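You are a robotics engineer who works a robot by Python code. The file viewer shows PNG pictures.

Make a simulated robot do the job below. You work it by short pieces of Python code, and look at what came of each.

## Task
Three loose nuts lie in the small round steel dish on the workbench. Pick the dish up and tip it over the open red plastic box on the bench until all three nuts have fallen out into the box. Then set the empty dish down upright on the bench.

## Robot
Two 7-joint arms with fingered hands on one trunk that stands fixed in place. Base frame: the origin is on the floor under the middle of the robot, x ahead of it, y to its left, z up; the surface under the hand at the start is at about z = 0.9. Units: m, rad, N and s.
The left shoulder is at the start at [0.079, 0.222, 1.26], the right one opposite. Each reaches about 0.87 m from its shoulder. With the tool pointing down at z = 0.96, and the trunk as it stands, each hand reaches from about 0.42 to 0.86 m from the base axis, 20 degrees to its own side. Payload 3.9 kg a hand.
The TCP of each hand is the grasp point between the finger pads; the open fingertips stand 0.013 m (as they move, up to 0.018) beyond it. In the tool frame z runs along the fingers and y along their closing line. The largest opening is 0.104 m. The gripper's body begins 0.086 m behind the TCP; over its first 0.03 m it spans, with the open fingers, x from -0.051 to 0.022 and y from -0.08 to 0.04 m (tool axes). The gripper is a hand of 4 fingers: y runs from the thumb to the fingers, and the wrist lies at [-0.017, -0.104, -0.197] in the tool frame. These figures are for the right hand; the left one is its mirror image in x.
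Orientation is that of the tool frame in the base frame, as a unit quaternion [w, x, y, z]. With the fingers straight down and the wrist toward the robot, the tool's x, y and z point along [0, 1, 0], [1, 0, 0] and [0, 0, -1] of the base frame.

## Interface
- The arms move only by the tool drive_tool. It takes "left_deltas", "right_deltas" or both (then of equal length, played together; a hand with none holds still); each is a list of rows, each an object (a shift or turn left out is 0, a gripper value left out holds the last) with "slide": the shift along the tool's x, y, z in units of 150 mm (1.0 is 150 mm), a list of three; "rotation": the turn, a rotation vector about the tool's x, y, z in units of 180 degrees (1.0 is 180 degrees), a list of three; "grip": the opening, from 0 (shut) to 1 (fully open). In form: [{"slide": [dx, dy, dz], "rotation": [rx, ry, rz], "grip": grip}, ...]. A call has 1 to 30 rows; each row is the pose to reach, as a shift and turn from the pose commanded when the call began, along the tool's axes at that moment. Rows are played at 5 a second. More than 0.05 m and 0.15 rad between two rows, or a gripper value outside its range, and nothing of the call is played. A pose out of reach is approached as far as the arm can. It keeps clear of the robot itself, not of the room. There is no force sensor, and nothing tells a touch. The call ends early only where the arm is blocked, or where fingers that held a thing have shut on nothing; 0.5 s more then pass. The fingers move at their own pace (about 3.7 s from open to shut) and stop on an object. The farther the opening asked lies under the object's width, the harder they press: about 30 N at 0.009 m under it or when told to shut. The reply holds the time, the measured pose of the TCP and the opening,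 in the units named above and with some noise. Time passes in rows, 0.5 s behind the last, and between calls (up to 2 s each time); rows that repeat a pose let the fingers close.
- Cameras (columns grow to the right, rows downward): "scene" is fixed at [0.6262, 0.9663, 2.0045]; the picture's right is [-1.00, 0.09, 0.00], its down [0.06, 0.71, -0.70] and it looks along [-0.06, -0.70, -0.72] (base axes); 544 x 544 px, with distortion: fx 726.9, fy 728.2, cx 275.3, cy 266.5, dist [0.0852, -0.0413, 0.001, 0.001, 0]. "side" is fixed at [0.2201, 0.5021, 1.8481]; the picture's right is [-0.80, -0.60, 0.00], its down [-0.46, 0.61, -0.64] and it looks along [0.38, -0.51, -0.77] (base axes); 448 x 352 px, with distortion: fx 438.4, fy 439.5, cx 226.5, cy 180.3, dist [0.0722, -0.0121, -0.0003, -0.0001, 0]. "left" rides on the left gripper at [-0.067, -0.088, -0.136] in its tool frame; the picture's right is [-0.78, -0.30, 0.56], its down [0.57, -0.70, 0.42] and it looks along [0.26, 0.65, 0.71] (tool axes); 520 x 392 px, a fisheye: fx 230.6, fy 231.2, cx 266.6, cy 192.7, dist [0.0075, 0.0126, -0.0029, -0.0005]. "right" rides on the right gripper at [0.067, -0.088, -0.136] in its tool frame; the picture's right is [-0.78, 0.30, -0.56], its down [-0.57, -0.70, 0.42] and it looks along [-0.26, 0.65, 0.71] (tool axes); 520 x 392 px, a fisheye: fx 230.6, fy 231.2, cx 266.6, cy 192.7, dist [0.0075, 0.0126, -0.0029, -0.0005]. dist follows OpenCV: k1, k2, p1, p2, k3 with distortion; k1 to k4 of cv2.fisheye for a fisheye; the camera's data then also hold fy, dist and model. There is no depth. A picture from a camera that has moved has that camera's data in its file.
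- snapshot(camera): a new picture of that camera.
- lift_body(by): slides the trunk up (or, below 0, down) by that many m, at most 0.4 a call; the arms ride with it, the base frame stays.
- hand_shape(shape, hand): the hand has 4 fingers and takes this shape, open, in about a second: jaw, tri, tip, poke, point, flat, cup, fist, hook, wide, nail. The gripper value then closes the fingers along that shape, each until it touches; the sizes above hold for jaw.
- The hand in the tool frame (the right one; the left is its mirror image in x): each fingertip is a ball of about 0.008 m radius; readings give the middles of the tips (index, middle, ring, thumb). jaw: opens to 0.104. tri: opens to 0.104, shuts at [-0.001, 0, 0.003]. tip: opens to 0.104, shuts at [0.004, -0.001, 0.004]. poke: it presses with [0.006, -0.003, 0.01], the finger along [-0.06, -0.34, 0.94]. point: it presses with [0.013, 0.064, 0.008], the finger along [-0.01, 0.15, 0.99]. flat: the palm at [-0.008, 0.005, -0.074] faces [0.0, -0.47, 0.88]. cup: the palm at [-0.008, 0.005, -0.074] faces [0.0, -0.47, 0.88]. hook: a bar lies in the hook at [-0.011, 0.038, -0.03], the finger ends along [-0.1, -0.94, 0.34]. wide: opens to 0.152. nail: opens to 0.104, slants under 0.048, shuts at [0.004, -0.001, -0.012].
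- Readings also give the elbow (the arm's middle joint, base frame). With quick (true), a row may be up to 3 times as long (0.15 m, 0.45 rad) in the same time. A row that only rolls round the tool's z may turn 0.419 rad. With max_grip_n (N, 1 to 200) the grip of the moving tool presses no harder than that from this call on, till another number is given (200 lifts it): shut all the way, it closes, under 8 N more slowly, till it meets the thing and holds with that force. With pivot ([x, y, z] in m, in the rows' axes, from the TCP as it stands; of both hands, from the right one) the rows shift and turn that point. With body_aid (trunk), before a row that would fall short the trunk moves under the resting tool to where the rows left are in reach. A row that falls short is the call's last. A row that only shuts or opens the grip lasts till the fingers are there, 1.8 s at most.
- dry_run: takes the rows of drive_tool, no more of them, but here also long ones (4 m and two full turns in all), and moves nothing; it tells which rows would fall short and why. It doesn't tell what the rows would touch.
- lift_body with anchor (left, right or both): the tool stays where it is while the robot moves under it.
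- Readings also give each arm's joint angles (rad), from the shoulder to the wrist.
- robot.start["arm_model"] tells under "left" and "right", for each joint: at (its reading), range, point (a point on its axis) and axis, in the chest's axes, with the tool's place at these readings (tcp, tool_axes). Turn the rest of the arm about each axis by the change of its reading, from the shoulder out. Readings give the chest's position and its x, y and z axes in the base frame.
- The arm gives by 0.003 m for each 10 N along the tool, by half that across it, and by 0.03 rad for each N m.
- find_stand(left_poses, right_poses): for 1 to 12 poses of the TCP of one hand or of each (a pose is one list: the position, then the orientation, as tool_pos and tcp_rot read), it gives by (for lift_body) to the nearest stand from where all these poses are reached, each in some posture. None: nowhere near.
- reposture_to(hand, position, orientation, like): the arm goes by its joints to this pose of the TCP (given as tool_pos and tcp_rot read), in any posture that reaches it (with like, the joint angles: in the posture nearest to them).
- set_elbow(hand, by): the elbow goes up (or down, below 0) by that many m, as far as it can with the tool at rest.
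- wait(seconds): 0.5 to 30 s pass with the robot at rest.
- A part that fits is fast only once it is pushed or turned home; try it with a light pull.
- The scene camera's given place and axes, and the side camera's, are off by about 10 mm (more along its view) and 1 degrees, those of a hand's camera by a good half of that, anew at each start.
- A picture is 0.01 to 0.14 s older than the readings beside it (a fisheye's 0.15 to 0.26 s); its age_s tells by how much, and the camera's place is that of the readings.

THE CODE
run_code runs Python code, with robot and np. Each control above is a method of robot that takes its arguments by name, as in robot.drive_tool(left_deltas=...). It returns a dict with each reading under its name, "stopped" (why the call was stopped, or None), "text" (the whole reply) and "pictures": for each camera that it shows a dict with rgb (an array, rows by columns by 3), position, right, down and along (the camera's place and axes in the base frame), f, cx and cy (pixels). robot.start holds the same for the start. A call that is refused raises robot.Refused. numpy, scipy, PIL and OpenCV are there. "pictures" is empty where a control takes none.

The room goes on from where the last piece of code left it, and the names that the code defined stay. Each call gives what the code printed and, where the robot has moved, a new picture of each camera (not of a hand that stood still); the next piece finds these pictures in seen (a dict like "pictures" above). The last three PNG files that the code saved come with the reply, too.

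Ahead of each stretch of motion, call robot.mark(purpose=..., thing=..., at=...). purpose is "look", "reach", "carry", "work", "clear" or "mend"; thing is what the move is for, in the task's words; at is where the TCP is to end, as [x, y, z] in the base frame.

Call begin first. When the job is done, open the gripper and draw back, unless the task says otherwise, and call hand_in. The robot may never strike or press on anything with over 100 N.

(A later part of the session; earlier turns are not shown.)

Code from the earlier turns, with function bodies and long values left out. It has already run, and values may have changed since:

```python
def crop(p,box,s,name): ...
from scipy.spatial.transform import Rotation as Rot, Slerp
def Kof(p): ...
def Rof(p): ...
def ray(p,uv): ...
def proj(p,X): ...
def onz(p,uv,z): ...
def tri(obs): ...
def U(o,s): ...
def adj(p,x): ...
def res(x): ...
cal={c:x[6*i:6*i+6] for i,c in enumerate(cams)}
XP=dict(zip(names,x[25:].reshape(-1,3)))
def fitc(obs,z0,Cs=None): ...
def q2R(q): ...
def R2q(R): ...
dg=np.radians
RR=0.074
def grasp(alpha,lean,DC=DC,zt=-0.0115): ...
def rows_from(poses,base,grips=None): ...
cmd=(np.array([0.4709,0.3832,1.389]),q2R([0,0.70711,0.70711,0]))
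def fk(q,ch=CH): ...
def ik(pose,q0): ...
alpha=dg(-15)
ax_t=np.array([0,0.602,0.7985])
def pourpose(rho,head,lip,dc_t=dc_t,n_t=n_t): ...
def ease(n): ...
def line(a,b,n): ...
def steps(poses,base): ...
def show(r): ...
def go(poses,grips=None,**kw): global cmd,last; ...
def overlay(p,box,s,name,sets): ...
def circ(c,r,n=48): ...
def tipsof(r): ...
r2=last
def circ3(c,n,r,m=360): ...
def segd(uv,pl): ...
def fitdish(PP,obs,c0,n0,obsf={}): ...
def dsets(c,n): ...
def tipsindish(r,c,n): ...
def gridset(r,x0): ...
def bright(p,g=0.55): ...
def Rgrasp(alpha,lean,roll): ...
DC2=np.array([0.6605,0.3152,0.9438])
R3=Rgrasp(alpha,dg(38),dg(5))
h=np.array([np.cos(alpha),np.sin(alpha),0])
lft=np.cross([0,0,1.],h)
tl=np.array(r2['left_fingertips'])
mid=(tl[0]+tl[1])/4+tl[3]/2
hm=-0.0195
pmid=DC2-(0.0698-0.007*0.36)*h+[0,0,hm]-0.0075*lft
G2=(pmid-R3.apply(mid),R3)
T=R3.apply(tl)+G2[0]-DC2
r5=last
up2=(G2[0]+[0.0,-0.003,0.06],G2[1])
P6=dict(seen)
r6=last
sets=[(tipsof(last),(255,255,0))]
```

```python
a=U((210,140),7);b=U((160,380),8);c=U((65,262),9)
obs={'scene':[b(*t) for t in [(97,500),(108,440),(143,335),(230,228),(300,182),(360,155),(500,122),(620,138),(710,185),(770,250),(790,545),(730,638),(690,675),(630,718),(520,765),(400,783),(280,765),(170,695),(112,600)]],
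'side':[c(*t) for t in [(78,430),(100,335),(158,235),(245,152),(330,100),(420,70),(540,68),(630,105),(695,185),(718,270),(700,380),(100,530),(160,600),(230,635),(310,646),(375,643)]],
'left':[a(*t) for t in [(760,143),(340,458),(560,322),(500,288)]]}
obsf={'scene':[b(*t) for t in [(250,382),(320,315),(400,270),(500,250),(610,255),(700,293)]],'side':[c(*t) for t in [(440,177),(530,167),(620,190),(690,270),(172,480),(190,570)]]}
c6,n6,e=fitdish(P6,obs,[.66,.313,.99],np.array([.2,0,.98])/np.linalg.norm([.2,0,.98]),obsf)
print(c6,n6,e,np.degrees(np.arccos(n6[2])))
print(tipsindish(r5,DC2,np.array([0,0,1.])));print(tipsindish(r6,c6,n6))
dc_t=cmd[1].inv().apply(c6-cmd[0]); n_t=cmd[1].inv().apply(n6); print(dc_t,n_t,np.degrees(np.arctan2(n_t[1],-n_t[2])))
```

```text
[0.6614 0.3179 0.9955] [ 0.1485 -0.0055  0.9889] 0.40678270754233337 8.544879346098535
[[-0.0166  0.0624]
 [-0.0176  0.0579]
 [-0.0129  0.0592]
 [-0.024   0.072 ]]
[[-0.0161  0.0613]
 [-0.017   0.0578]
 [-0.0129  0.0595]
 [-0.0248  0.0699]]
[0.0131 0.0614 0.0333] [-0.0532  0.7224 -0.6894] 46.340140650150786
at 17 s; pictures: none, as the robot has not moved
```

```python
piv=np.array([0.002,0.003,0.0025])
def dish_at(pose,th):
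    Q=Rot.from_rotvec([dg(th-46.3),0,0]); n=Q.apply(n_t); c=piv+Q.apply(dc_t-piv)
    return pose[0]+pose[1].apply(c),pose[1].apply(n)
def lipof(c,n):
    d=np.array([0,0,-1.])+n[2]*n; d/=np.linalg.norm(d); return c+RR*d
BC=[XP[k] for k in ['b_front_far_top','b_back_far_top','b_back_near_top','b_front_near_top']]
boxpts=np.concatenate([np.linspace(BC[i],BC[i+1],50)-[0,0,dz] for i in range(3) for dz in (0,.01,.02,.04)]+[np.linspace(BC[0],BC[3],30)-[0,0,.058]]+[[BC[0]-[.012,0,0],BC[3]+[.012,0,0]]])
from scipy.spatial import cKDTree
bt=cKDTree(boxpts)
def dishpts(c,n): return np.concatenate([circ3(c-hh*n,n,rr,72) for hh,rr in [(0,.075),(.015,.07),(.031,.064),(.04,.044)]])
def Rpour(rho,head,pitch=0):
    return Rot.from_rotvec([0,0,dg(head)-alpha])*Rot.from_rotvec(lft*dg(pitch))*R3*Rot.from_rotvec(ax_t*dg(rho))
def pose_lip(rho,head,lip,th,pitch=0):
    R=Rpour(rho,head,pitch); c,n=dish_at((np.zeros(3),R),th); return (np.array(lip)-lipof(c,n),R)
def report(pose,ths=(46,25,5)):
    s=f'tcp {pose[0].round(3)} cam {(pose[0]+pose[1].apply([-0.067,-0.088,-0.136])).round(3)} wrist {(pose[0]+pose[1].apply([0.017,-0.104,-0.197])).round(3)}'
    for th in ths:
        c,n=dish_at(pose,th); s+=f'\n    th{th} tilt {np.degrees(np.arccos(n[2])):.0f} U {np.degrees(np.arctan2(n[1],n[0])):.0f} lip {lipof(c,n).round(3)} clr {bt.query(dishpts(c,n))[0].min():.3f} lever {np.cross(c-.028*n-pose[0],[0,0,-1])@pose[1].apply([1,0,0]):.3f}'
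    print(s)
print(np.degrees(np.arctan2(*(cmd[1].inv().apply(dish_at(cmd,20)[1])[1:]*[1,-1]))))
way=[(np.array([0.56,0.17,1.09]),Rpour(0,-15))]
for rho,th,lip in [(30,46,[.6,0.0,1.075]),(55,42,[.6,-.03,1.06]),(75,37,[.6,-.035,1.045]),(95,30,[.6,-.035,1.035]),(115,22,[.6,-.035,1.035]),(135,15,[.6,-.035,1.035])]:
    w=pose_lip(rho,-15,lip,th); way.append(w); print(rho,end=' '); report(w,(46,th,th-20))
q=np.array(last['left_joint angles']);prev=cmd
for w in way:
    sl=Slerp([0,1],Rot.concatenate([prev[1],w[1]]))
    for s in np.linspace(0,1,6)[1:]: q,e=ik((prev[0]+(w[0]-prev[0])*s,sl(s)),q)
    ps=fk(q)[2];print(q.round(2),round(e,3),'elbow',ps[3],'wrist',ps[5],ps[6]);prev=w
```

```text
20.040140650150793
30 tcp [0.537 0.085 1.096] cam [0.364 0.067 1.12 ] wrist [0.343 0.142 1.19 ]
    th46 tilt 28 U -93 lip [0.6   0.    1.075] clr 0.037 lever 0.059
    th46 tilt 28 U -93 lip [0.6   0.    1.075] clr 0.037 lever 0.059
    th26 tilt 29 U -135 lip [0.547 0.014 1.094] clr 0.053 lever 0.061
55 tcp [0.555 0.049 1.103] cam [0.38  0.046 1.103] wrist [0.355 0.09  1.195]
    th46 tilt 52 U -104 lip [ 0.606 -0.028  1.056] clr 0.030 lever 0.042
    th42 tilt 52 U -109 lip [ 0.6  -0.03  1.06] clr 0.035 lever 0.043
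    th22 tilt 51 U -134 lip [ 0.568 -0.03   1.075] clr 0.062 lever 0.045
75 tcp [0.56  0.035 1.105] cam [0.387 0.051 1.09 ] wrist [0.356 0.066 1.189]
    th46 tilt 72 U -109 lip [ 0.611 -0.028  1.04 ] clr 0.024 lever 0.023
    th37 tilt 70 U -118 lip [ 0.6   -0.035  1.045] clr 0.031 lever 0.025
    th17 tilt 68 U -139 lip [ 0.573 -0.041  1.055] clr 0.051 lever 0.028
95 tcp [0.562 0.026 1.11 ] cam [0.393 0.064 1.087] wrist [0.353 0.051 1.183]
    th46 tilt 91 U -114 lip [ 0.617 -0.019  1.032] clr 0.019 lever 0.001
    th30 tilt 87 U -129 lip [ 0.6   -0.035  1.035] clr 0.032 lever 0.005
    th10 tilt 83 U -149 lip [ 0.574 -0.046  1.04 ] clr 0.045 lever 0.010
115 tcp [0.561 0.019 1.124] cam [0.398 0.079 1.101] wrist [0.347 0.041 1.185]
    th46 tilt 110 U -120 lip [ 0.624 -0.007  1.041] clr 0.024 lever -0.022
    th22 tilt 101 U -143 lip [ 0.6   -0.035  1.035] clr 0.040 lever -0.013
    th2 tilt 93 U -161 lip [ 0.57  -0.047  1.035] clr 0.044 lever -0.004
135 tcp [0.558 0.013 1.139] cam [0.403 0.094 1.124] wrist [0.341 0.037 1.186]
    th46 tilt 128 U -128 lip [0.634 0.003 1.056] clr 0.034 lever -0.041
    th15 tilt 112 U -158 lip [ 0.6   -0.035  1.035] clr 0.047 lever -0.027
    th-5 tilt 99 U -174 lip [ 0.563 -0.045  1.03 ] clr 0.043 lever -0.014
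[-0.03  0.48 -0.25  2.36  0.15 -0.88  0.44] 0.0 elbow [0.0912 0.3508 0.9978] wrist [0.37   0.2465 1.1789] [0.4211 0.2315 1.1646]
[ 0.13  0.51 -0.61  2.37 -0.23 -1.03  0.27] 0.0 elbow [0.1353 0.3472 1.0028] wrist [0.3428 0.1424 1.1899] [0.3939 0.1274 1.1756]
[ 0.36  0.55 -0.79  2.27 -0.29 -1.12  0.06] 0.0 elbow [0.1975 0.3493 1.0267] wrist [0.3553 0.0908 1.1943] [0.4063 0.0758 1.18  ]
[ 0.49  0.61 -0.91  2.23 -0.32 -1.16 -0.14] 0.0 elbow [0.2278 0.3564 1.0489] wrist [0.3559 0.0669 1.1885] [0.407  0.052  1.1743]
[ 0.6   0.67 -1.03  2.21 -0.32 -1.2  -0.34] 0.0 elbow [0.2521 0.3633 1.0728] wrist [0.3528 0.0511 1.1829] [0.4039 0.0362 1.1687]
[ 0.72  0.72 -1.13  2.22 -0.3  -1.25 -0.58] 0.0 elbow [0.2744 0.3688 1.1001] wrist [0.3473 0.0413 1.1849] [0.3984 0.0264 1.1707]
[ 0.83  0.78 -1.23  2.24 -0.27 -1.29 -0.82] 0.0 elbow [0.2912 0.3753 1.1288] wrist [0.3413 0.0376 1.1866] [0.3924 0.0227 1.1723]
at 17 s; pictures: none, as the robot has not moved
```

```python
from scipy.interpolate import CubicSpline, PchipInterpolator
w75=pose_lip(75,-15,[.603,-.038,1.043],37,3); w55=pose_lip(52,-15,[.603,-.028,1.062],42,3)
K=np.array([[*cmd[0],0,0],[0.578,0.262,1.055,0,0.5],[0.562,0.165,1.095,4,1.5],[0.556,0.09,1.103,25,2.5],[*w55[0],52,3],[*w75[0],75,3]])
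tk=[0,5,9,13,17,23]
sp=CubicSpline(tk,K,bc_type='clamped')
ps=[(v[:3],Rpour(max(v[3],0),-15,v[4])) for v in sp(np.arange(1,24))]
print(steps(ps,cmd),[min(bt.query(dishpts(*dish_at(p,th)))[0].min() for p in ps) for th in (52,46,35)])
d=robot.dry_run(left_deltas=rows_from(ps,cmd));print(d['text'])
if 'every row is in reach' in d['text'] and min(bt.query(dishpts(*dish_at(p,50)))[0].min() for p in ps)>0.012:
    robot.mark(purpose='carry',thing='small round steel dish',at=w75[0].tolist())
    r=go(ps)
```

```text
(np.float64(0.027553839816189245), 0.11990581186665501) [np.float64(0.01634476851246071), np.float64(0.02012495540280648), np.float64(0.029495449765430032)]
every row is in reach
left fingertips at the last pose, as now bent (base frame): [[0.567, 0.023, 1.097], [0.573, 0.028, 1.115], [0.58, 0.028, 1.134], [0.562, 0.036, 1.105]]
stopped None
time_s: 22.0
left_tool_pos: [0.5628, 0.031, 1.1047]
left_tcp_rot: [-0.081, 0.825, 0.203, 0.521]
left_gripper_width: 0.0018
left_shape: jaw
left_fingertips: [[-0.0074, 0.0083, 0.0024], [0.011, 0.0096, 0.0032], [0.031, 0.0136, 0.0008], [0.0, -0.0049, 0.0017]]
left_joint angles: [0.571, 0.648, -0.942, 2.231, -0.215, -1.222, -0.103]
left_elbow: [0.2436, 0.3607, 1.0681]
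left joints allow a turn about the tool's z of: [4.189, -1.92]
trunk travel left (down, up): [-0.711, 0.229]
chest position: [0.001, -0.0001, 1.2582]
chest axes: [[1.0, 0.0, -0.0006], [0.0, 1.0, -0.0001], [0.0006, 0.0001, 1.0]]
aim [0.563  0.0332 1.1059] [-0.081  0.825  0.203  0.521]
at 22 s; pictures: scene, left, side
```

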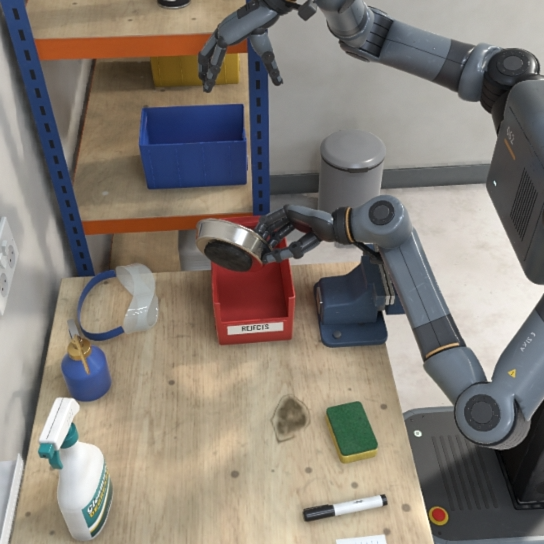

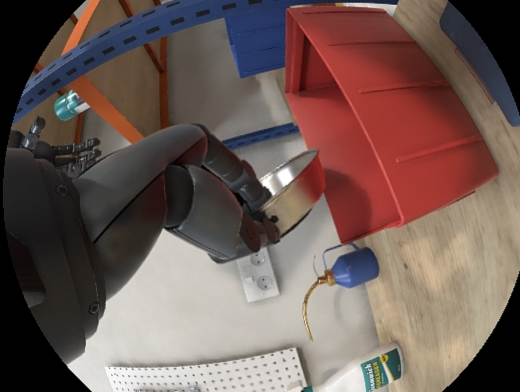

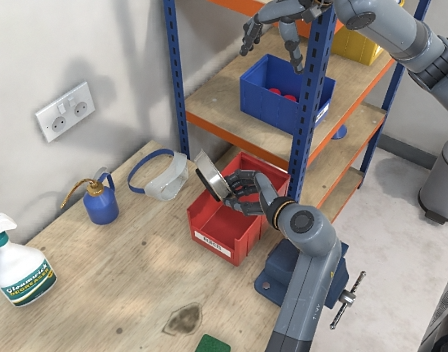

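```python
P7=dict(seen); r7=last
P7['right']=robot.snapshot(camera='right')['pictures']['right']
c7,n7=dish_at(cmd,42)
sets=dsets(c7,n7)+[(np.array([lipof(c7,n7)]),(255,255,0)),(np.array(BC),(0,0,255))]
overlay(bright(adj(P7['left'],cal['left']),.8),(210,120,360,270),7,'a.png',sets)
overlay(adj(P7['scene'],cal['scene']),(180,195,310,305),8,'b.png',sets)
overlay(adj(P7['right'],cal['right']),(40,110,220,330),5,'c.png',sets)
print(lipof(c7,n7))
```

```text
[ 0.6093 -0.0339  1.0399]
at 22 s; pictures: a.png, b.png, c.png
```

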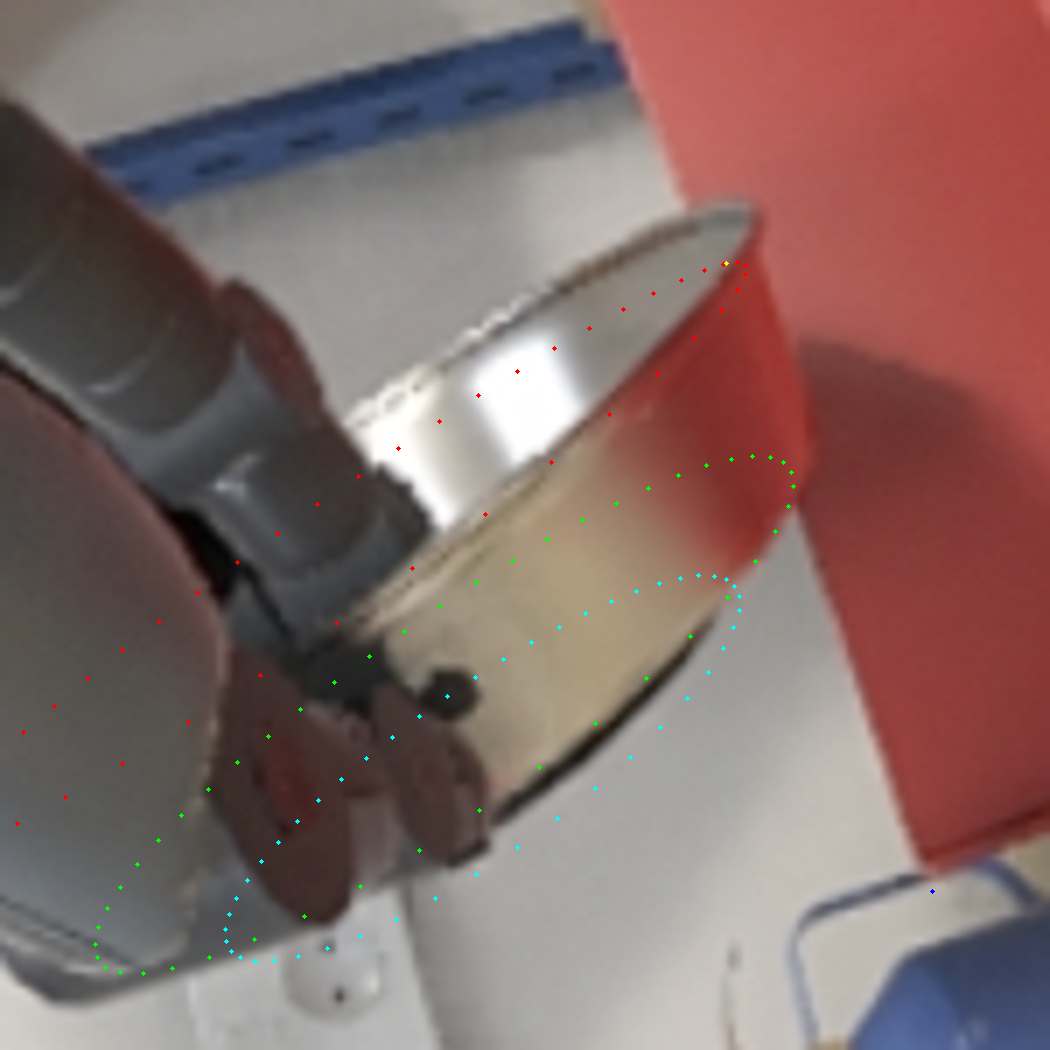

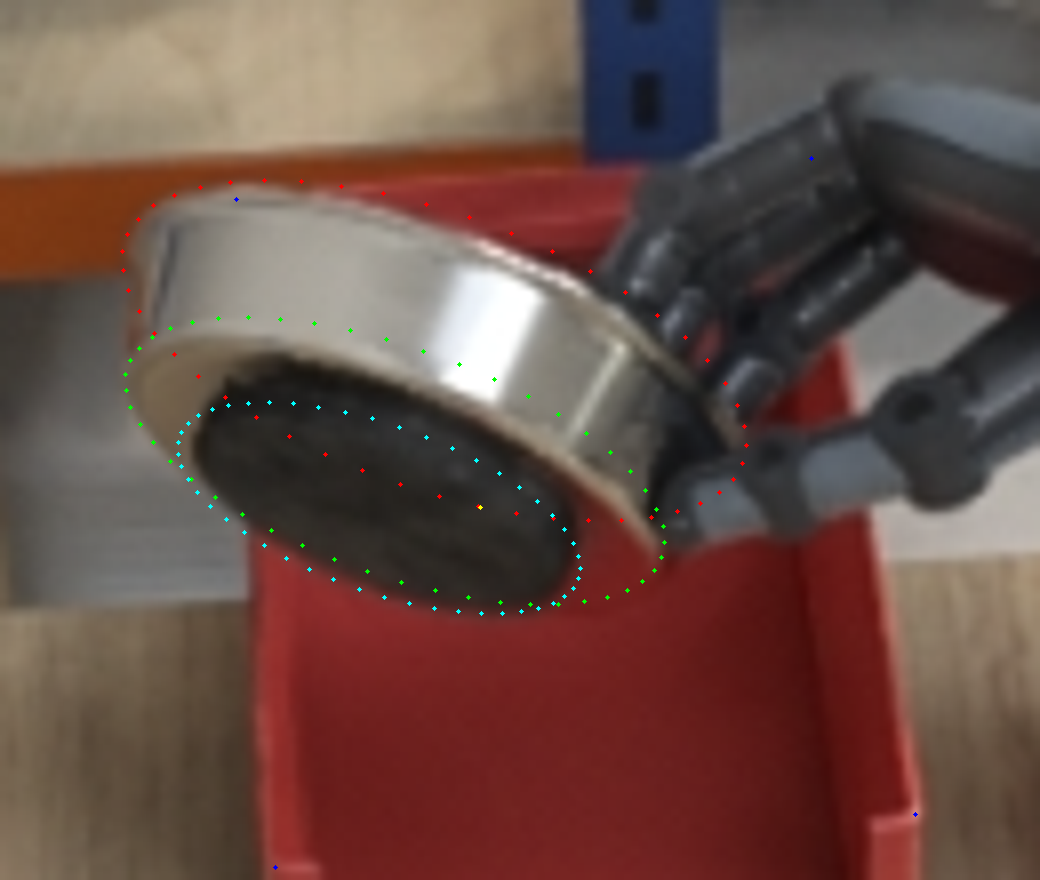

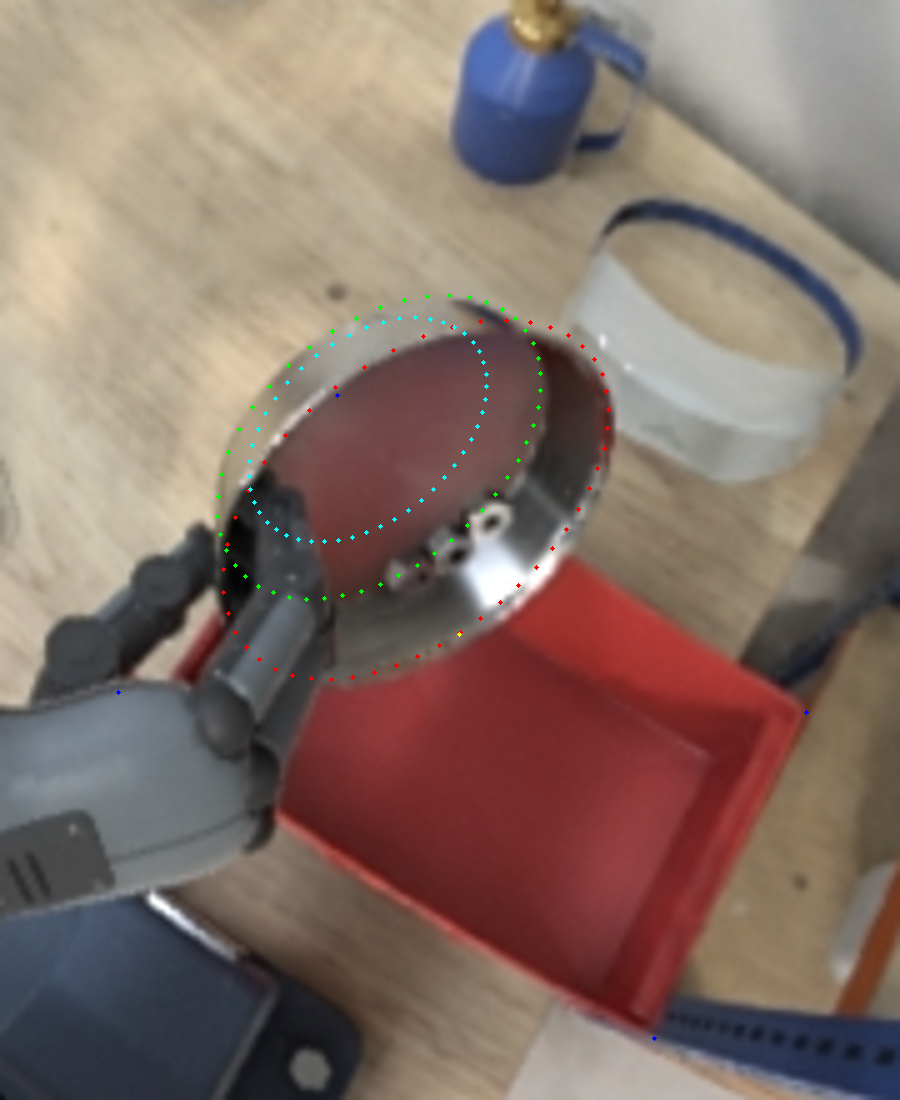

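```python
pr=adj(P7['right'],cal['right']);u=U((40,110),5)
for uv in [u(490,520),u(452,553),u(408,576)]:
    d=ray(pr,uv)[0];t=((c7-0.015*n7-pr['position'])@n7)/(d@n7);print(pr['position']+t*d)
l0=np.array([.603,-.038,1.043]);l1=np.array([.596,-.042,1.030])
N=16
ps=[]
for s in ease(N):
    s2=min(1,s*2.2); ps.append(pose_lip(75+43*s,-15,l0+(l1-l0)*(1-(1-s2)**2),37-12*s,3))
print(steps(ps,cmd),[min(bt.query(dishpts(*dish_at(p,th)))[0].min() for p in ps) for th in (40,25,10)]); report(ps[7],(38,30));report(ps[-1],(38,25,10))
if min(bt.query(dishpts(*dish_at(p,th)))[0].min() for p in ps for th in (40,25,10))>0.012:
    robot.mark(purpose='work',thing='tip the dish over the red plastic box',at=ps[-1][0].tolist())
    r=go(ps)
    pr=robot.snapshot(camera='right')['pictures']['right']; crop(pr,(40,110,220,330),5,'c.png')
```

```text
[ 0.6451 -0.0221  1.0638]
[ 0.6278 -0.0171  1.0586]
[ 0.6104 -0.0094  1.0606]
(np.float64(0.0035241390041860095), 0.06999235323010503) [np.float64(0.022029542901442888), np.float64(0.0354077404537567), np.float64(0.03736136828281222)]
tcp [0.558 0.018 1.109] cam [0.387 0.058 1.095] wrist [0.351 0.041 1.192]
    th38 tilt 90 U -122 lip [ 0.604 -0.035  1.029] clr 0.026 lever 0.002
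    th30 tilt 87 U -130 lip [ 0.595 -0.043  1.03 ] clr 0.031 lever 0.004
tcp [0.554 0.008 1.124] cam [0.391 0.072 1.11 ] wrist [0.343 0.029 1.193]
    th38 tilt 109 U -130 lip [ 0.611 -0.027  1.033] clr 0.029 lever -0.021
    th25 tilt 103 U -142 lip [ 0.596 -0.042  1.03 ] clr 0.040 lever -0.016
    th10 tilt 96 U -155 lip [ 0.573 -0.054  1.029] clr 0.040 lever -0.008
stopped None
time_s: 25.4
left_tool_pos: [0.5528, 0.0072, 1.122]
left_tcp_rot: [-0.273, 0.712, -0.07, 0.643]
left_gripper_width: 0.0012
left_shape: jaw
left_fingertips: [[-0.0066, 0.007, 0.0026], [0.0109, 0.0079, 0.0033], [0.031, 0.0133, 0.0], [0.0007, -0.0059, 0.0017]]
left_joint angles: [0.826, 0.731, -1.21, 2.234, -0.209, -1.323, -0.571]
left_elbow: [0.2914, 0.3652, 1.123]
left joints allow a turn about the tool's z of: [2.443, -2.967]
trunk travel left (down, up): [-0.711, 0.229]
chest position: [-0.0005, -0.0001, 1.2567]
chest axes: [[1.0, 0.0, -0.0005], [0.0, 1.0, 0.0001], [0.0005, -0.0001, 1.0]]
aim [0.5539 0.0082 1.1237] [-0.273  0.712 -0.07   0.643]
at 25 s; pictures: scene, left, side, c.png
```

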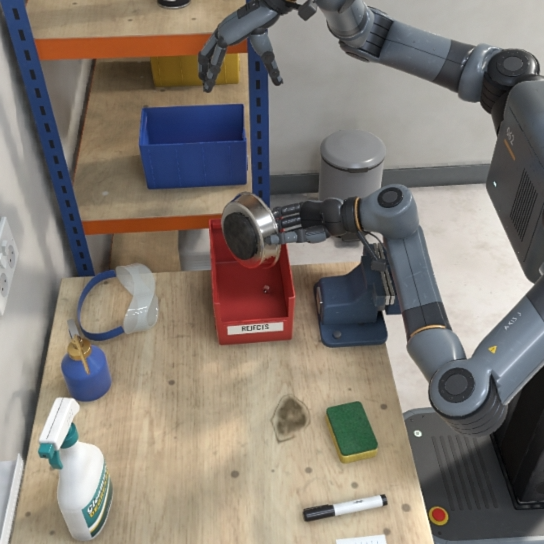

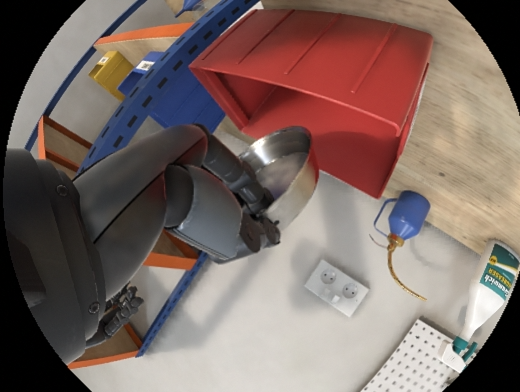

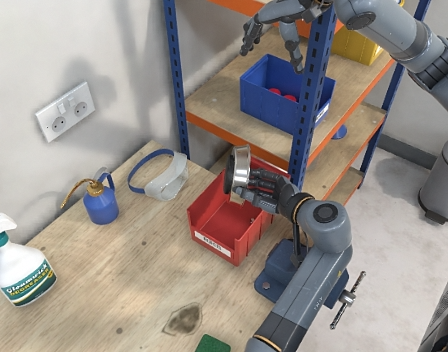

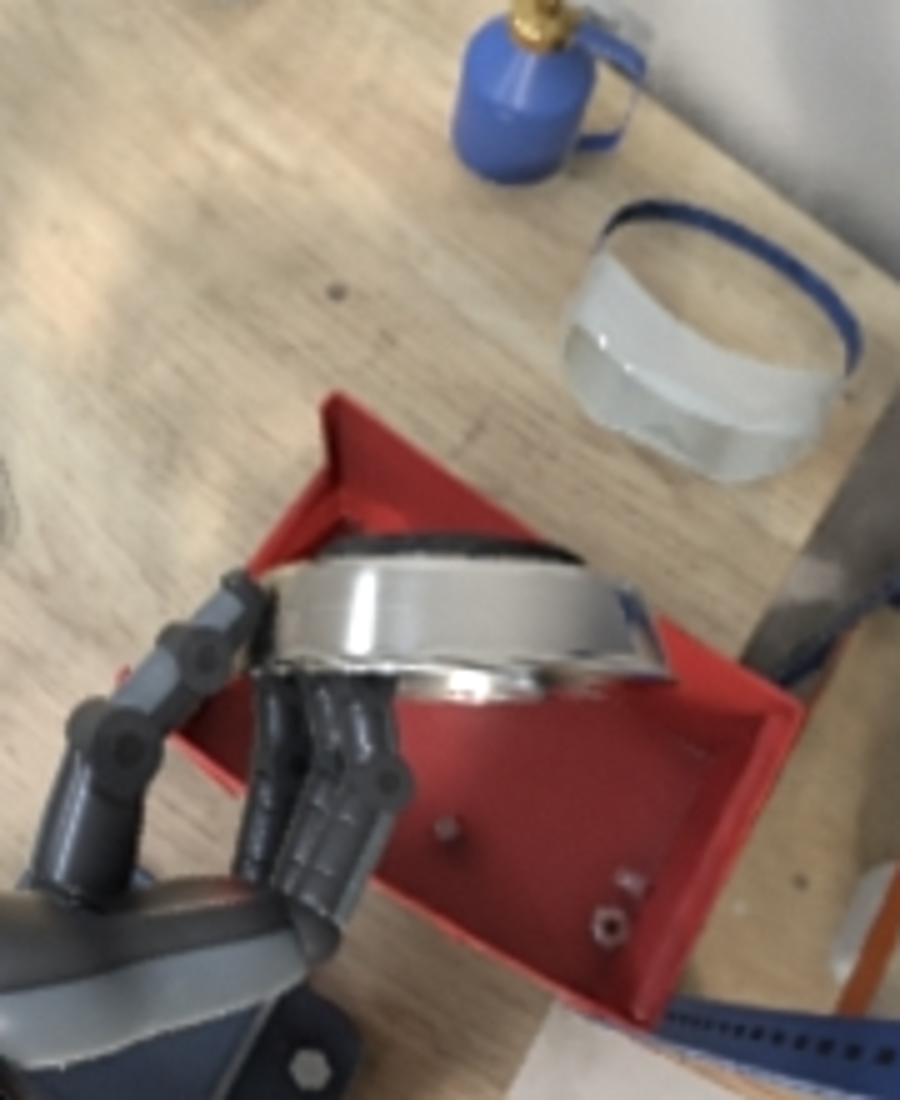

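```python
K=np.array([[*cmd[0],118,3],[0.555,0.035,1.125,88,3],[0.556,0.105,1.118,51,2.5],[0.563,0.195,1.085,18,1.5],[0.58,0.28,1.02,3,0.5],[0.592,0.325,0.958,0,0]])
tk=[0,6,11,16,20,25]
sp=CubicSpline(tk,K,bc_type='clamped')
ps=[(v[:3],Rpour(max(v[3],0),-15,v[4])) for v in sp(np.arange(1,26))]
cl=[min(bt.query(dishpts(*dish_at(p,th)))[0].min() for p in ps) for th in (50,40,20)]
print(steps(ps,cmd),cl)
d=robot.dry_run(left_deltas=rows_from(ps,cmd));print(d['text'])
if 'every row is in reach' in d['text'] and min(cl)>0.012 and steps(ps,cmd)[1]<0.15:
    robot.mark(purpose='carry',thing='empty steel dish',at=G2[0].tolist())
    r=go(ps)
```

```text
(np.float64(0.028020151201556227), 0.13024212542652117) [np.float64(0.023707825882412274), np.float64(0.028323593340908983), np.float64(0.044669011002820266)]
every row is in reach
left fingertips at the last pose, as now bent (base frame): [[0.597, 0.316, 0.96], [0.602, 0.333, 0.959], [0.61, 0.352, 0.963], [0.588, 0.325, 0.952]]
stopped None
time_s: 30.8
left_tool_pos: [0.5913, 0.3243, 0.9571]
left_tcp_rot: [0.285, 0.74, 0.587, 0.166]
left_gripper_width: 0.0013
left_shape: jaw
left_fingertips: [[-0.008, 0.0098, 0.0041], [0.0109, 0.0079, 0.0033], [0.0311, 0.0132, -0.0001], [-0.0008, -0.0051, 0.0014]]
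left_joint angles: [-0.175, 0.813, -0.136, 1.963, 0.634, -0.274, 0.223]
left_elbow: [0.0486, 0.4324, 1.0527]
left joints allow a turn about the tool's z of: [5.061, -0.873]
trunk travel left (down, up): [-0.711, 0.229]
chest position: [-0.0004, 0.0003, 1.2569]
chest axes: [[1.0, 0.0, -0.0006], [0.0, 1.0, -0.0002], [0.0006, 0.0002, 1.0]]
aim [0.592 0.325 0.958] [0.283 0.741 0.586 0.165]
at 31 s; pictures: scene, left, side
```

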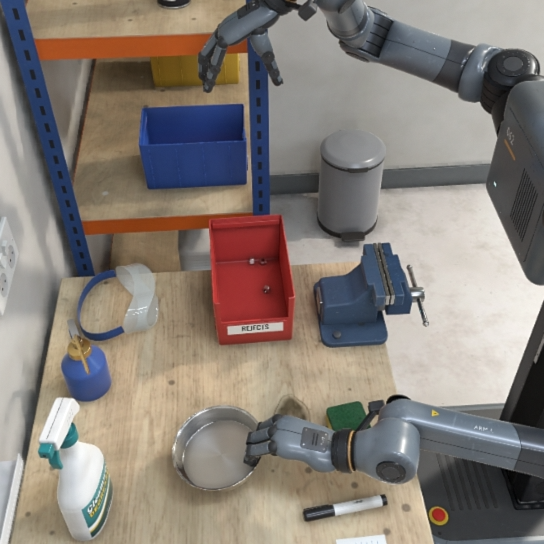

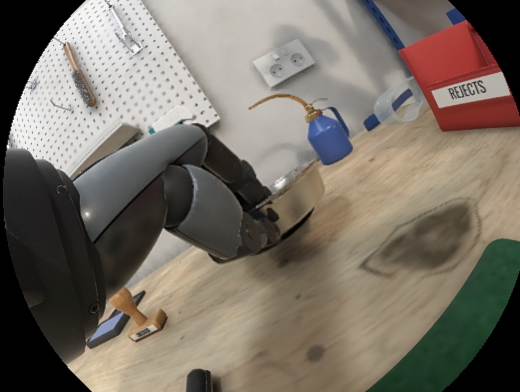

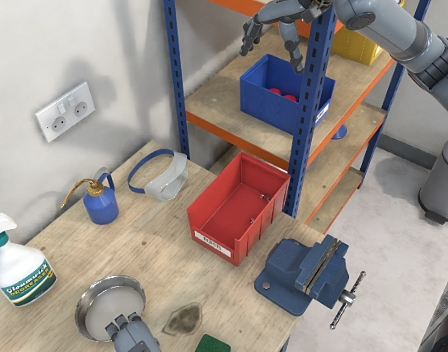

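```python
P8=dict(seen); r8=last
c8,n8=dish_at(cmd,46.3)
sets=dsets(c8,n8)[:2]
overlay(bright(adj(P8['left'],cal['left']),.8),(210,140,360,290),7,'a.png',sets)
overlay(adj(P8['scene'],cal['scene']),(160,385,300,510),8,'b.png',sets)
overlay(adj(P8['side'],cal['side']),(65,262,175,352),9,'c.png',sets)
```

```text
at 31 s; pictures: a.png, b.png, c.png
```

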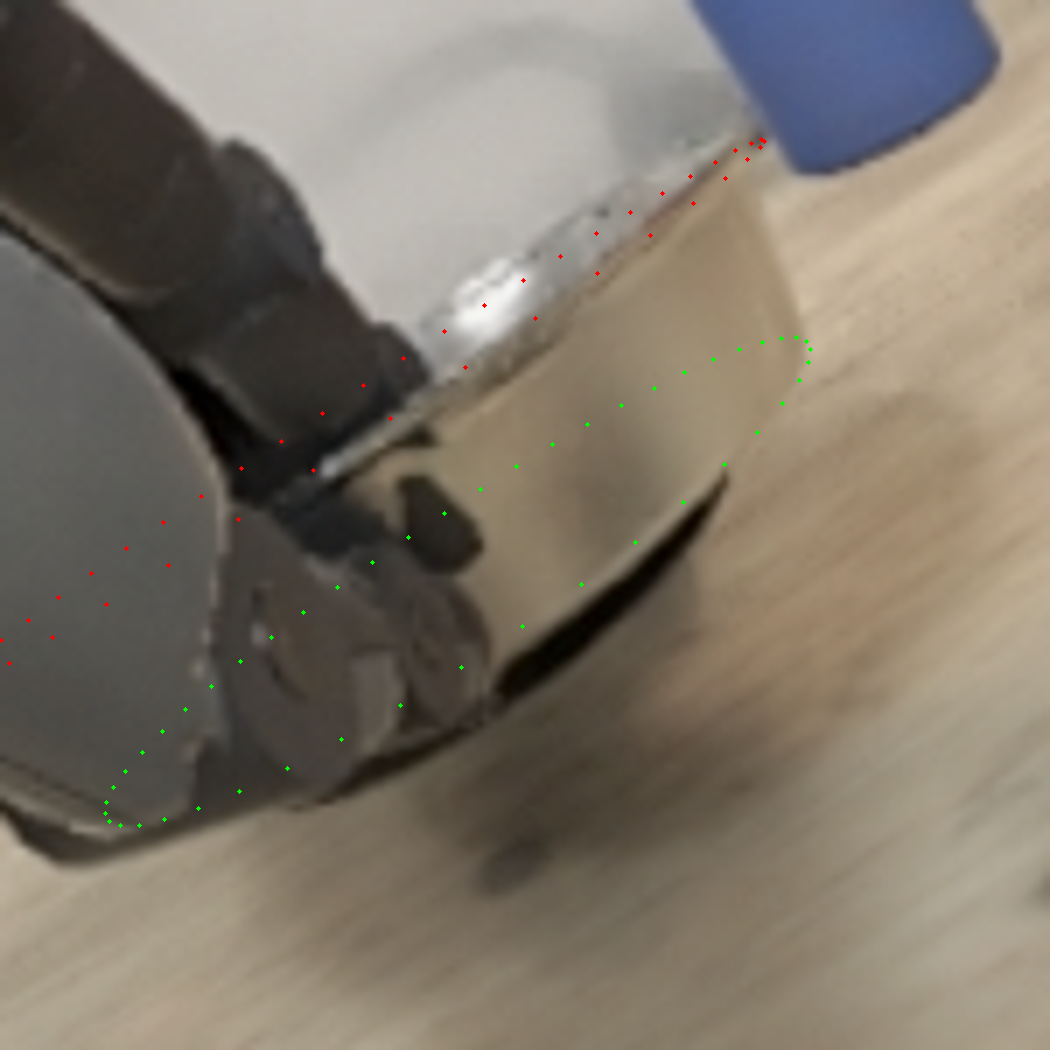

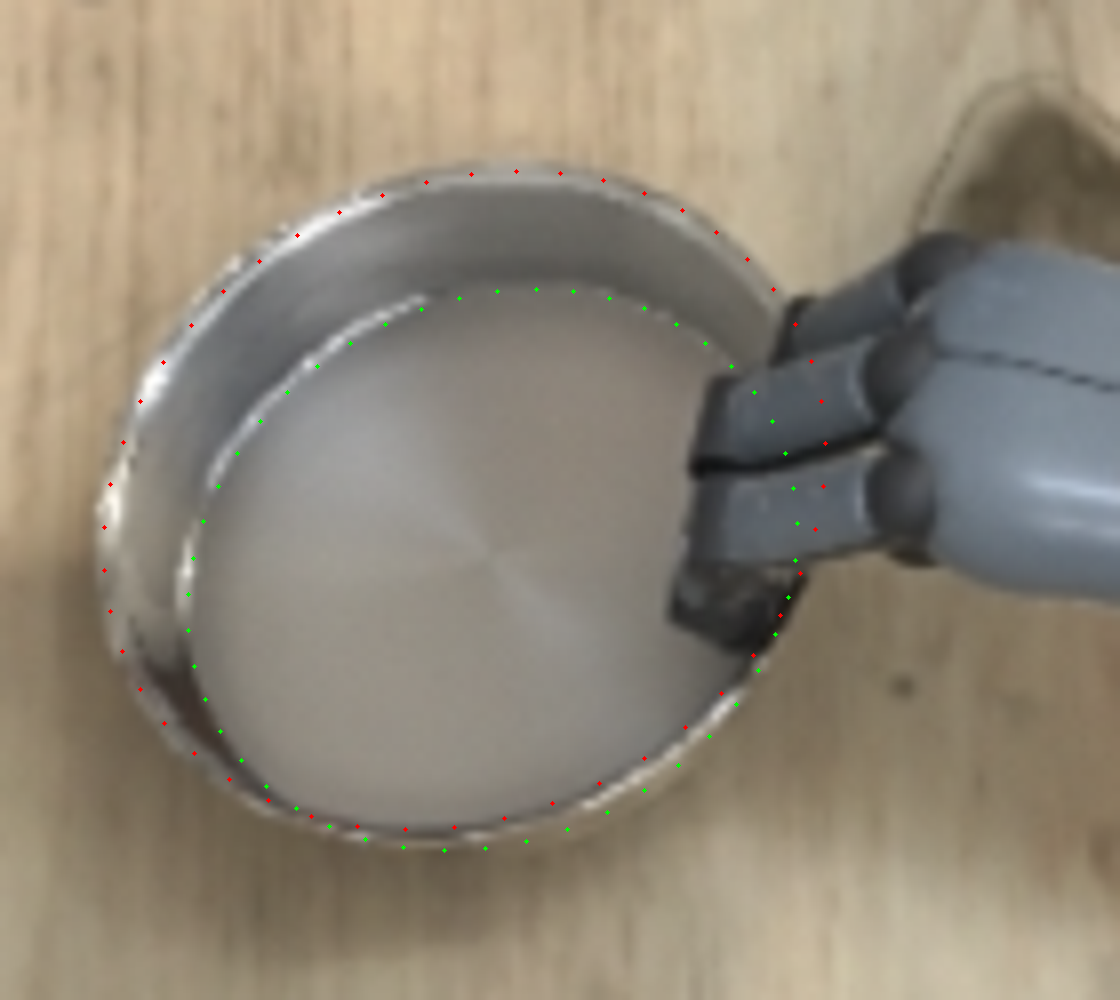

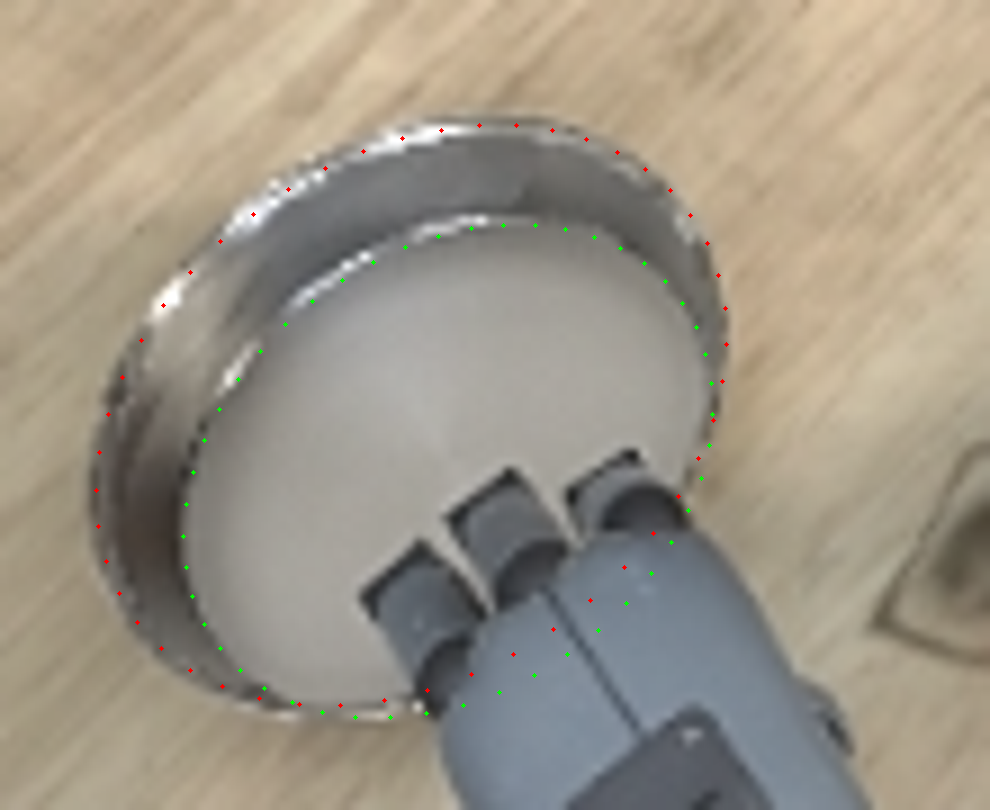

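```python
put=(np.array([0.5905,0.3255,0.9256]),R3)
robot.mark(purpose='carry',thing='empty steel dish',at=put[0].tolist())
r=go(line(cmd,put,7)+[put],[0]*7+[0.125])
```

```text
stopped None
time_s: 33.7
left_tool_pos: [0.5903, 0.3249, 0.9257]
left_tcp_rot: [0.285, 0.74, 0.586, 0.167]
left_gripper_width: 0.0129
left_shape: jaw
left_fingertips: [[-0.0083, 0.0134, 0.004], [0.0105, 0.0139, 0.0032], [0.0309, 0.0136, 0.0005], [0.0006, -0.0147, 0.003]]
left_joint angles: [-0.173, 0.792, -0.183, 1.892, 0.634, -0.199, 0.187]
left_elbow: [0.0493, 0.4238, 1.0474]
left joints allow a turn about the tool's z of: [5.061, -0.873]
trunk travel left (down, up): [-0.711, 0.229]
chest position: [-0.0009, -0.0, 1.2569]
chest axes: [[1.0, 0.0, -0.0002], [0.0, 1.0, 0.0], [0.0002, 0.0, 1.0]]
aim [0.5905 0.3255 0.9256] [0.283 0.741 0.586 0.165]
at 34 s; pictures: scene, left, side
```

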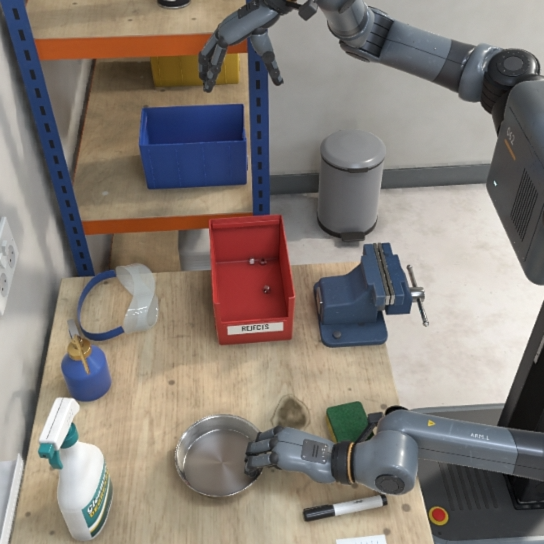

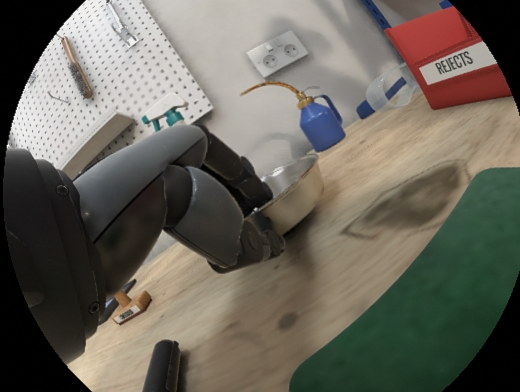

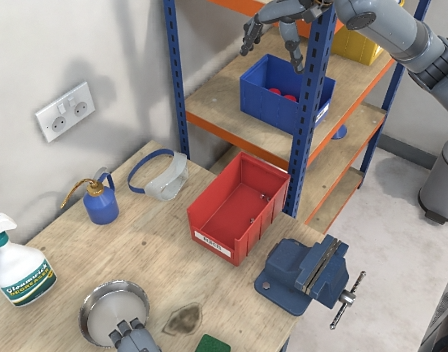

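```python
away=(cmd[0]+0.18*(-np.sin(dg(19))*h+np.array([0,0,np.cos(dg(19))])),Rgrasp(alpha,dg(30),dg(3)))
robot.mark(purpose='clear',thing='empty steel dish',at=away[0].tolist())
r=go(line(cmd,away,16),np.minimum(1,0.125+np.arange(1,17)*0.058))
pr=robot.snapshot(camera='right')['pictures']['right']; crop(pr,(0,100,220,330),5,'c.png')
overlay(adj(seen['scene'],cal['scene']),(160,200,400,510),4,'b.png',[(circ([.658,.320,.9438],.0737),(255,0,0)),(np.array(BC),(0,0,255))])
```

```text
stopped None
time_s: 37.3
left_tool_pos: [0.5341, 0.339, 1.0953]
left_tcp_rot: [0.221, 0.761, 0.595, 0.137]
left_gripper_width: 0.0984
left_shape: jaw
left_fingertips: [[-0.0126, 0.0552, 0.004], [0.0111, 0.0602, 0.0035], [0.0352, 0.0584, -0.0001], [0.0003, -0.0598, 0.001]]
left_joint angles: [-0.368, 1.121, 0.257, 2.325, 0.88, -0.613, 0.393]
left_elbow: [0.0216, 0.4835, 1.1409]
left joints allow a turn about the tool's z of: [0.175, -1.745]
trunk travel left (down, up): [-0.711, 0.229]
chest position: [0.0002, 0.0009, 1.2591]
chest axes: [[1.0, 0.0, -0.0001], [0.0, 1.0, -0.0001], [0.0001, 0.0001, 1.0]]
aim [0.5339 0.3407 1.0958] [0.221 0.762 0.593 0.137]
at 37 s; pictures: scene, left, side, c.png, b.png
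```

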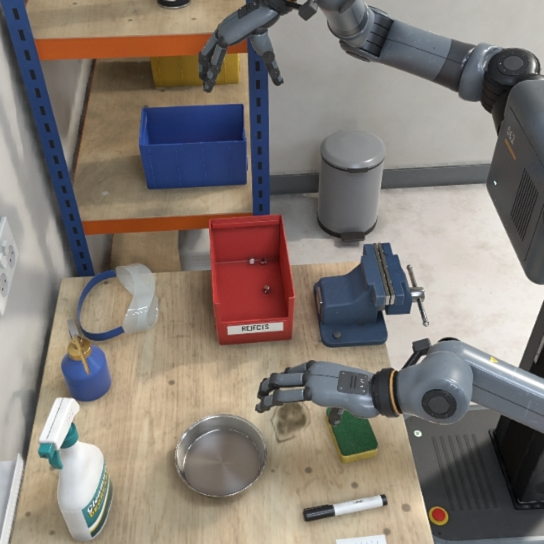

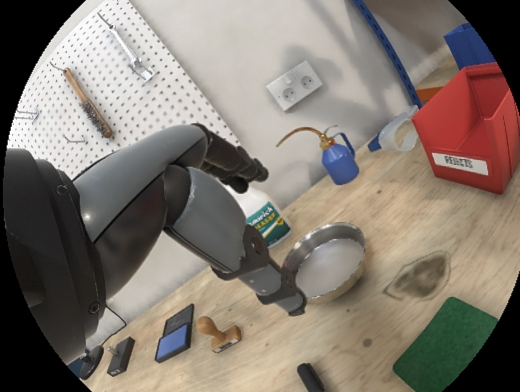

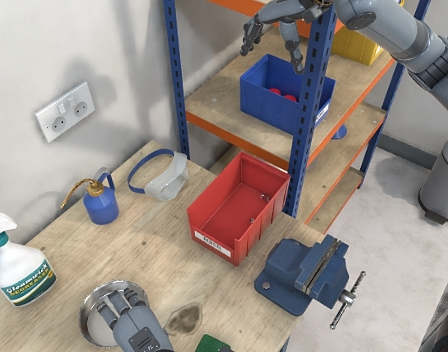

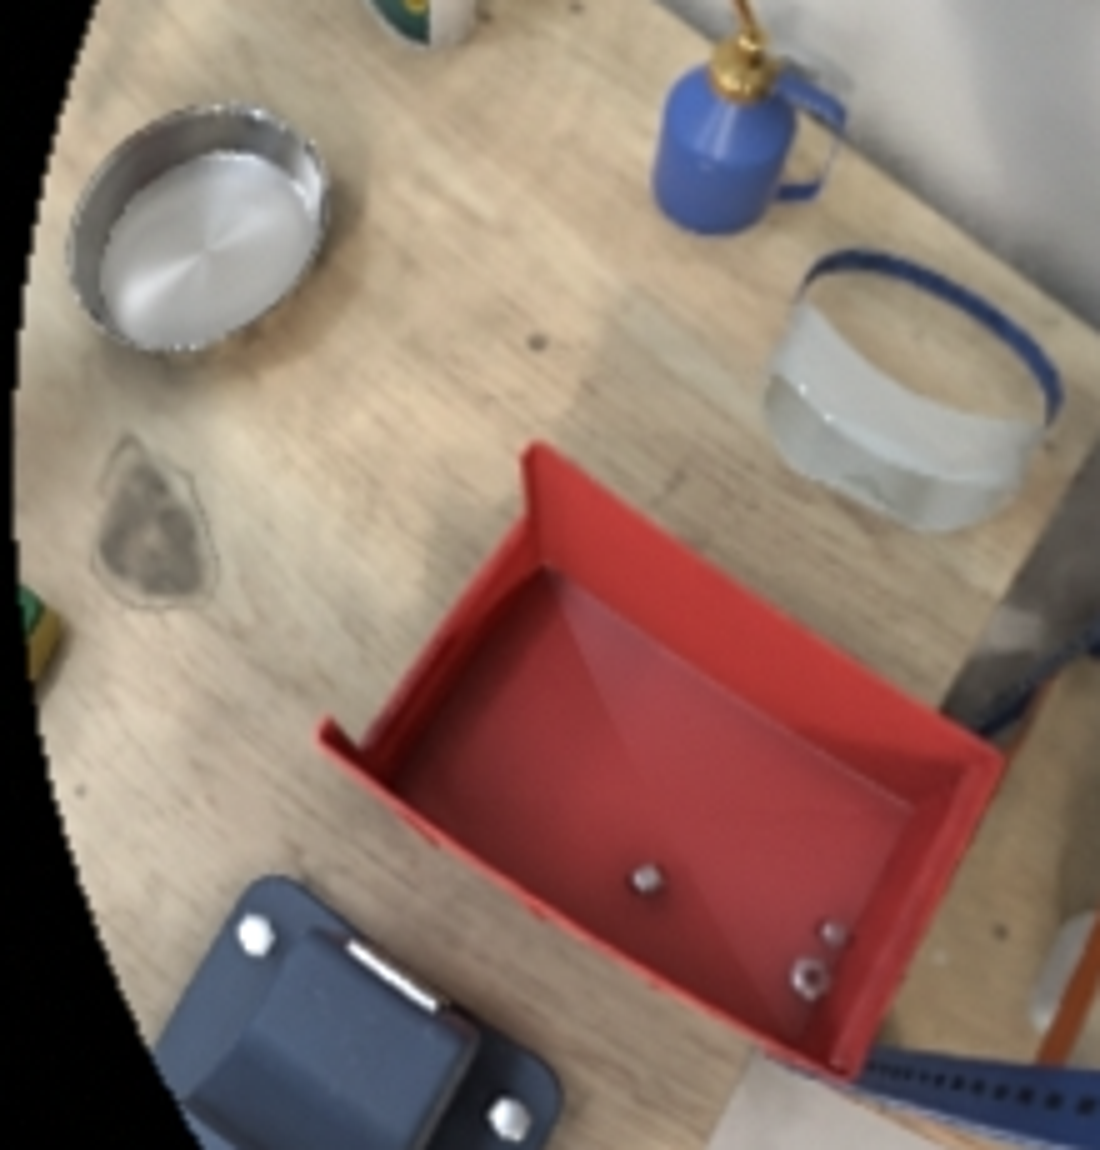

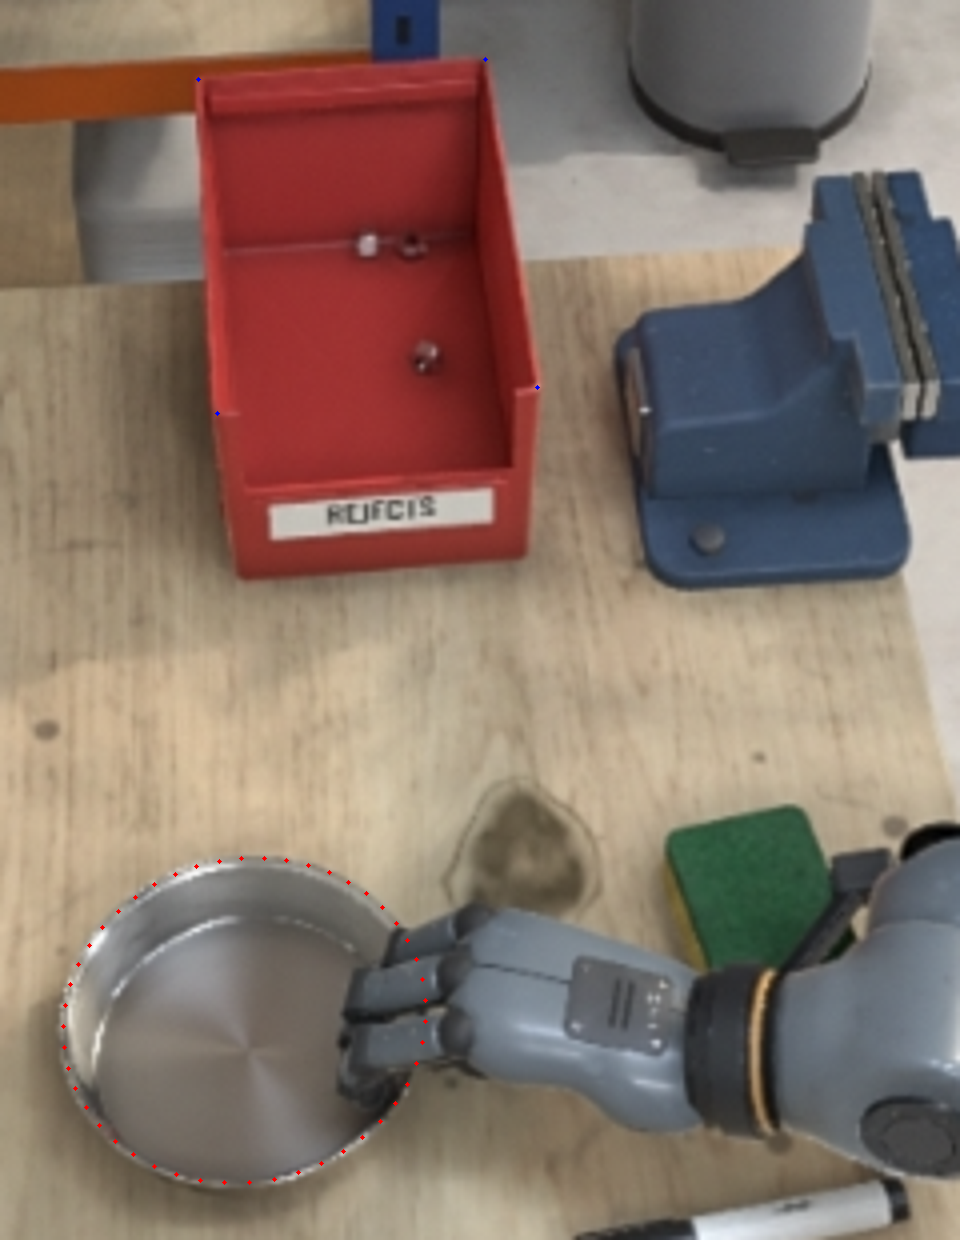

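Request:
hand_in()

```text
Handed in.
```

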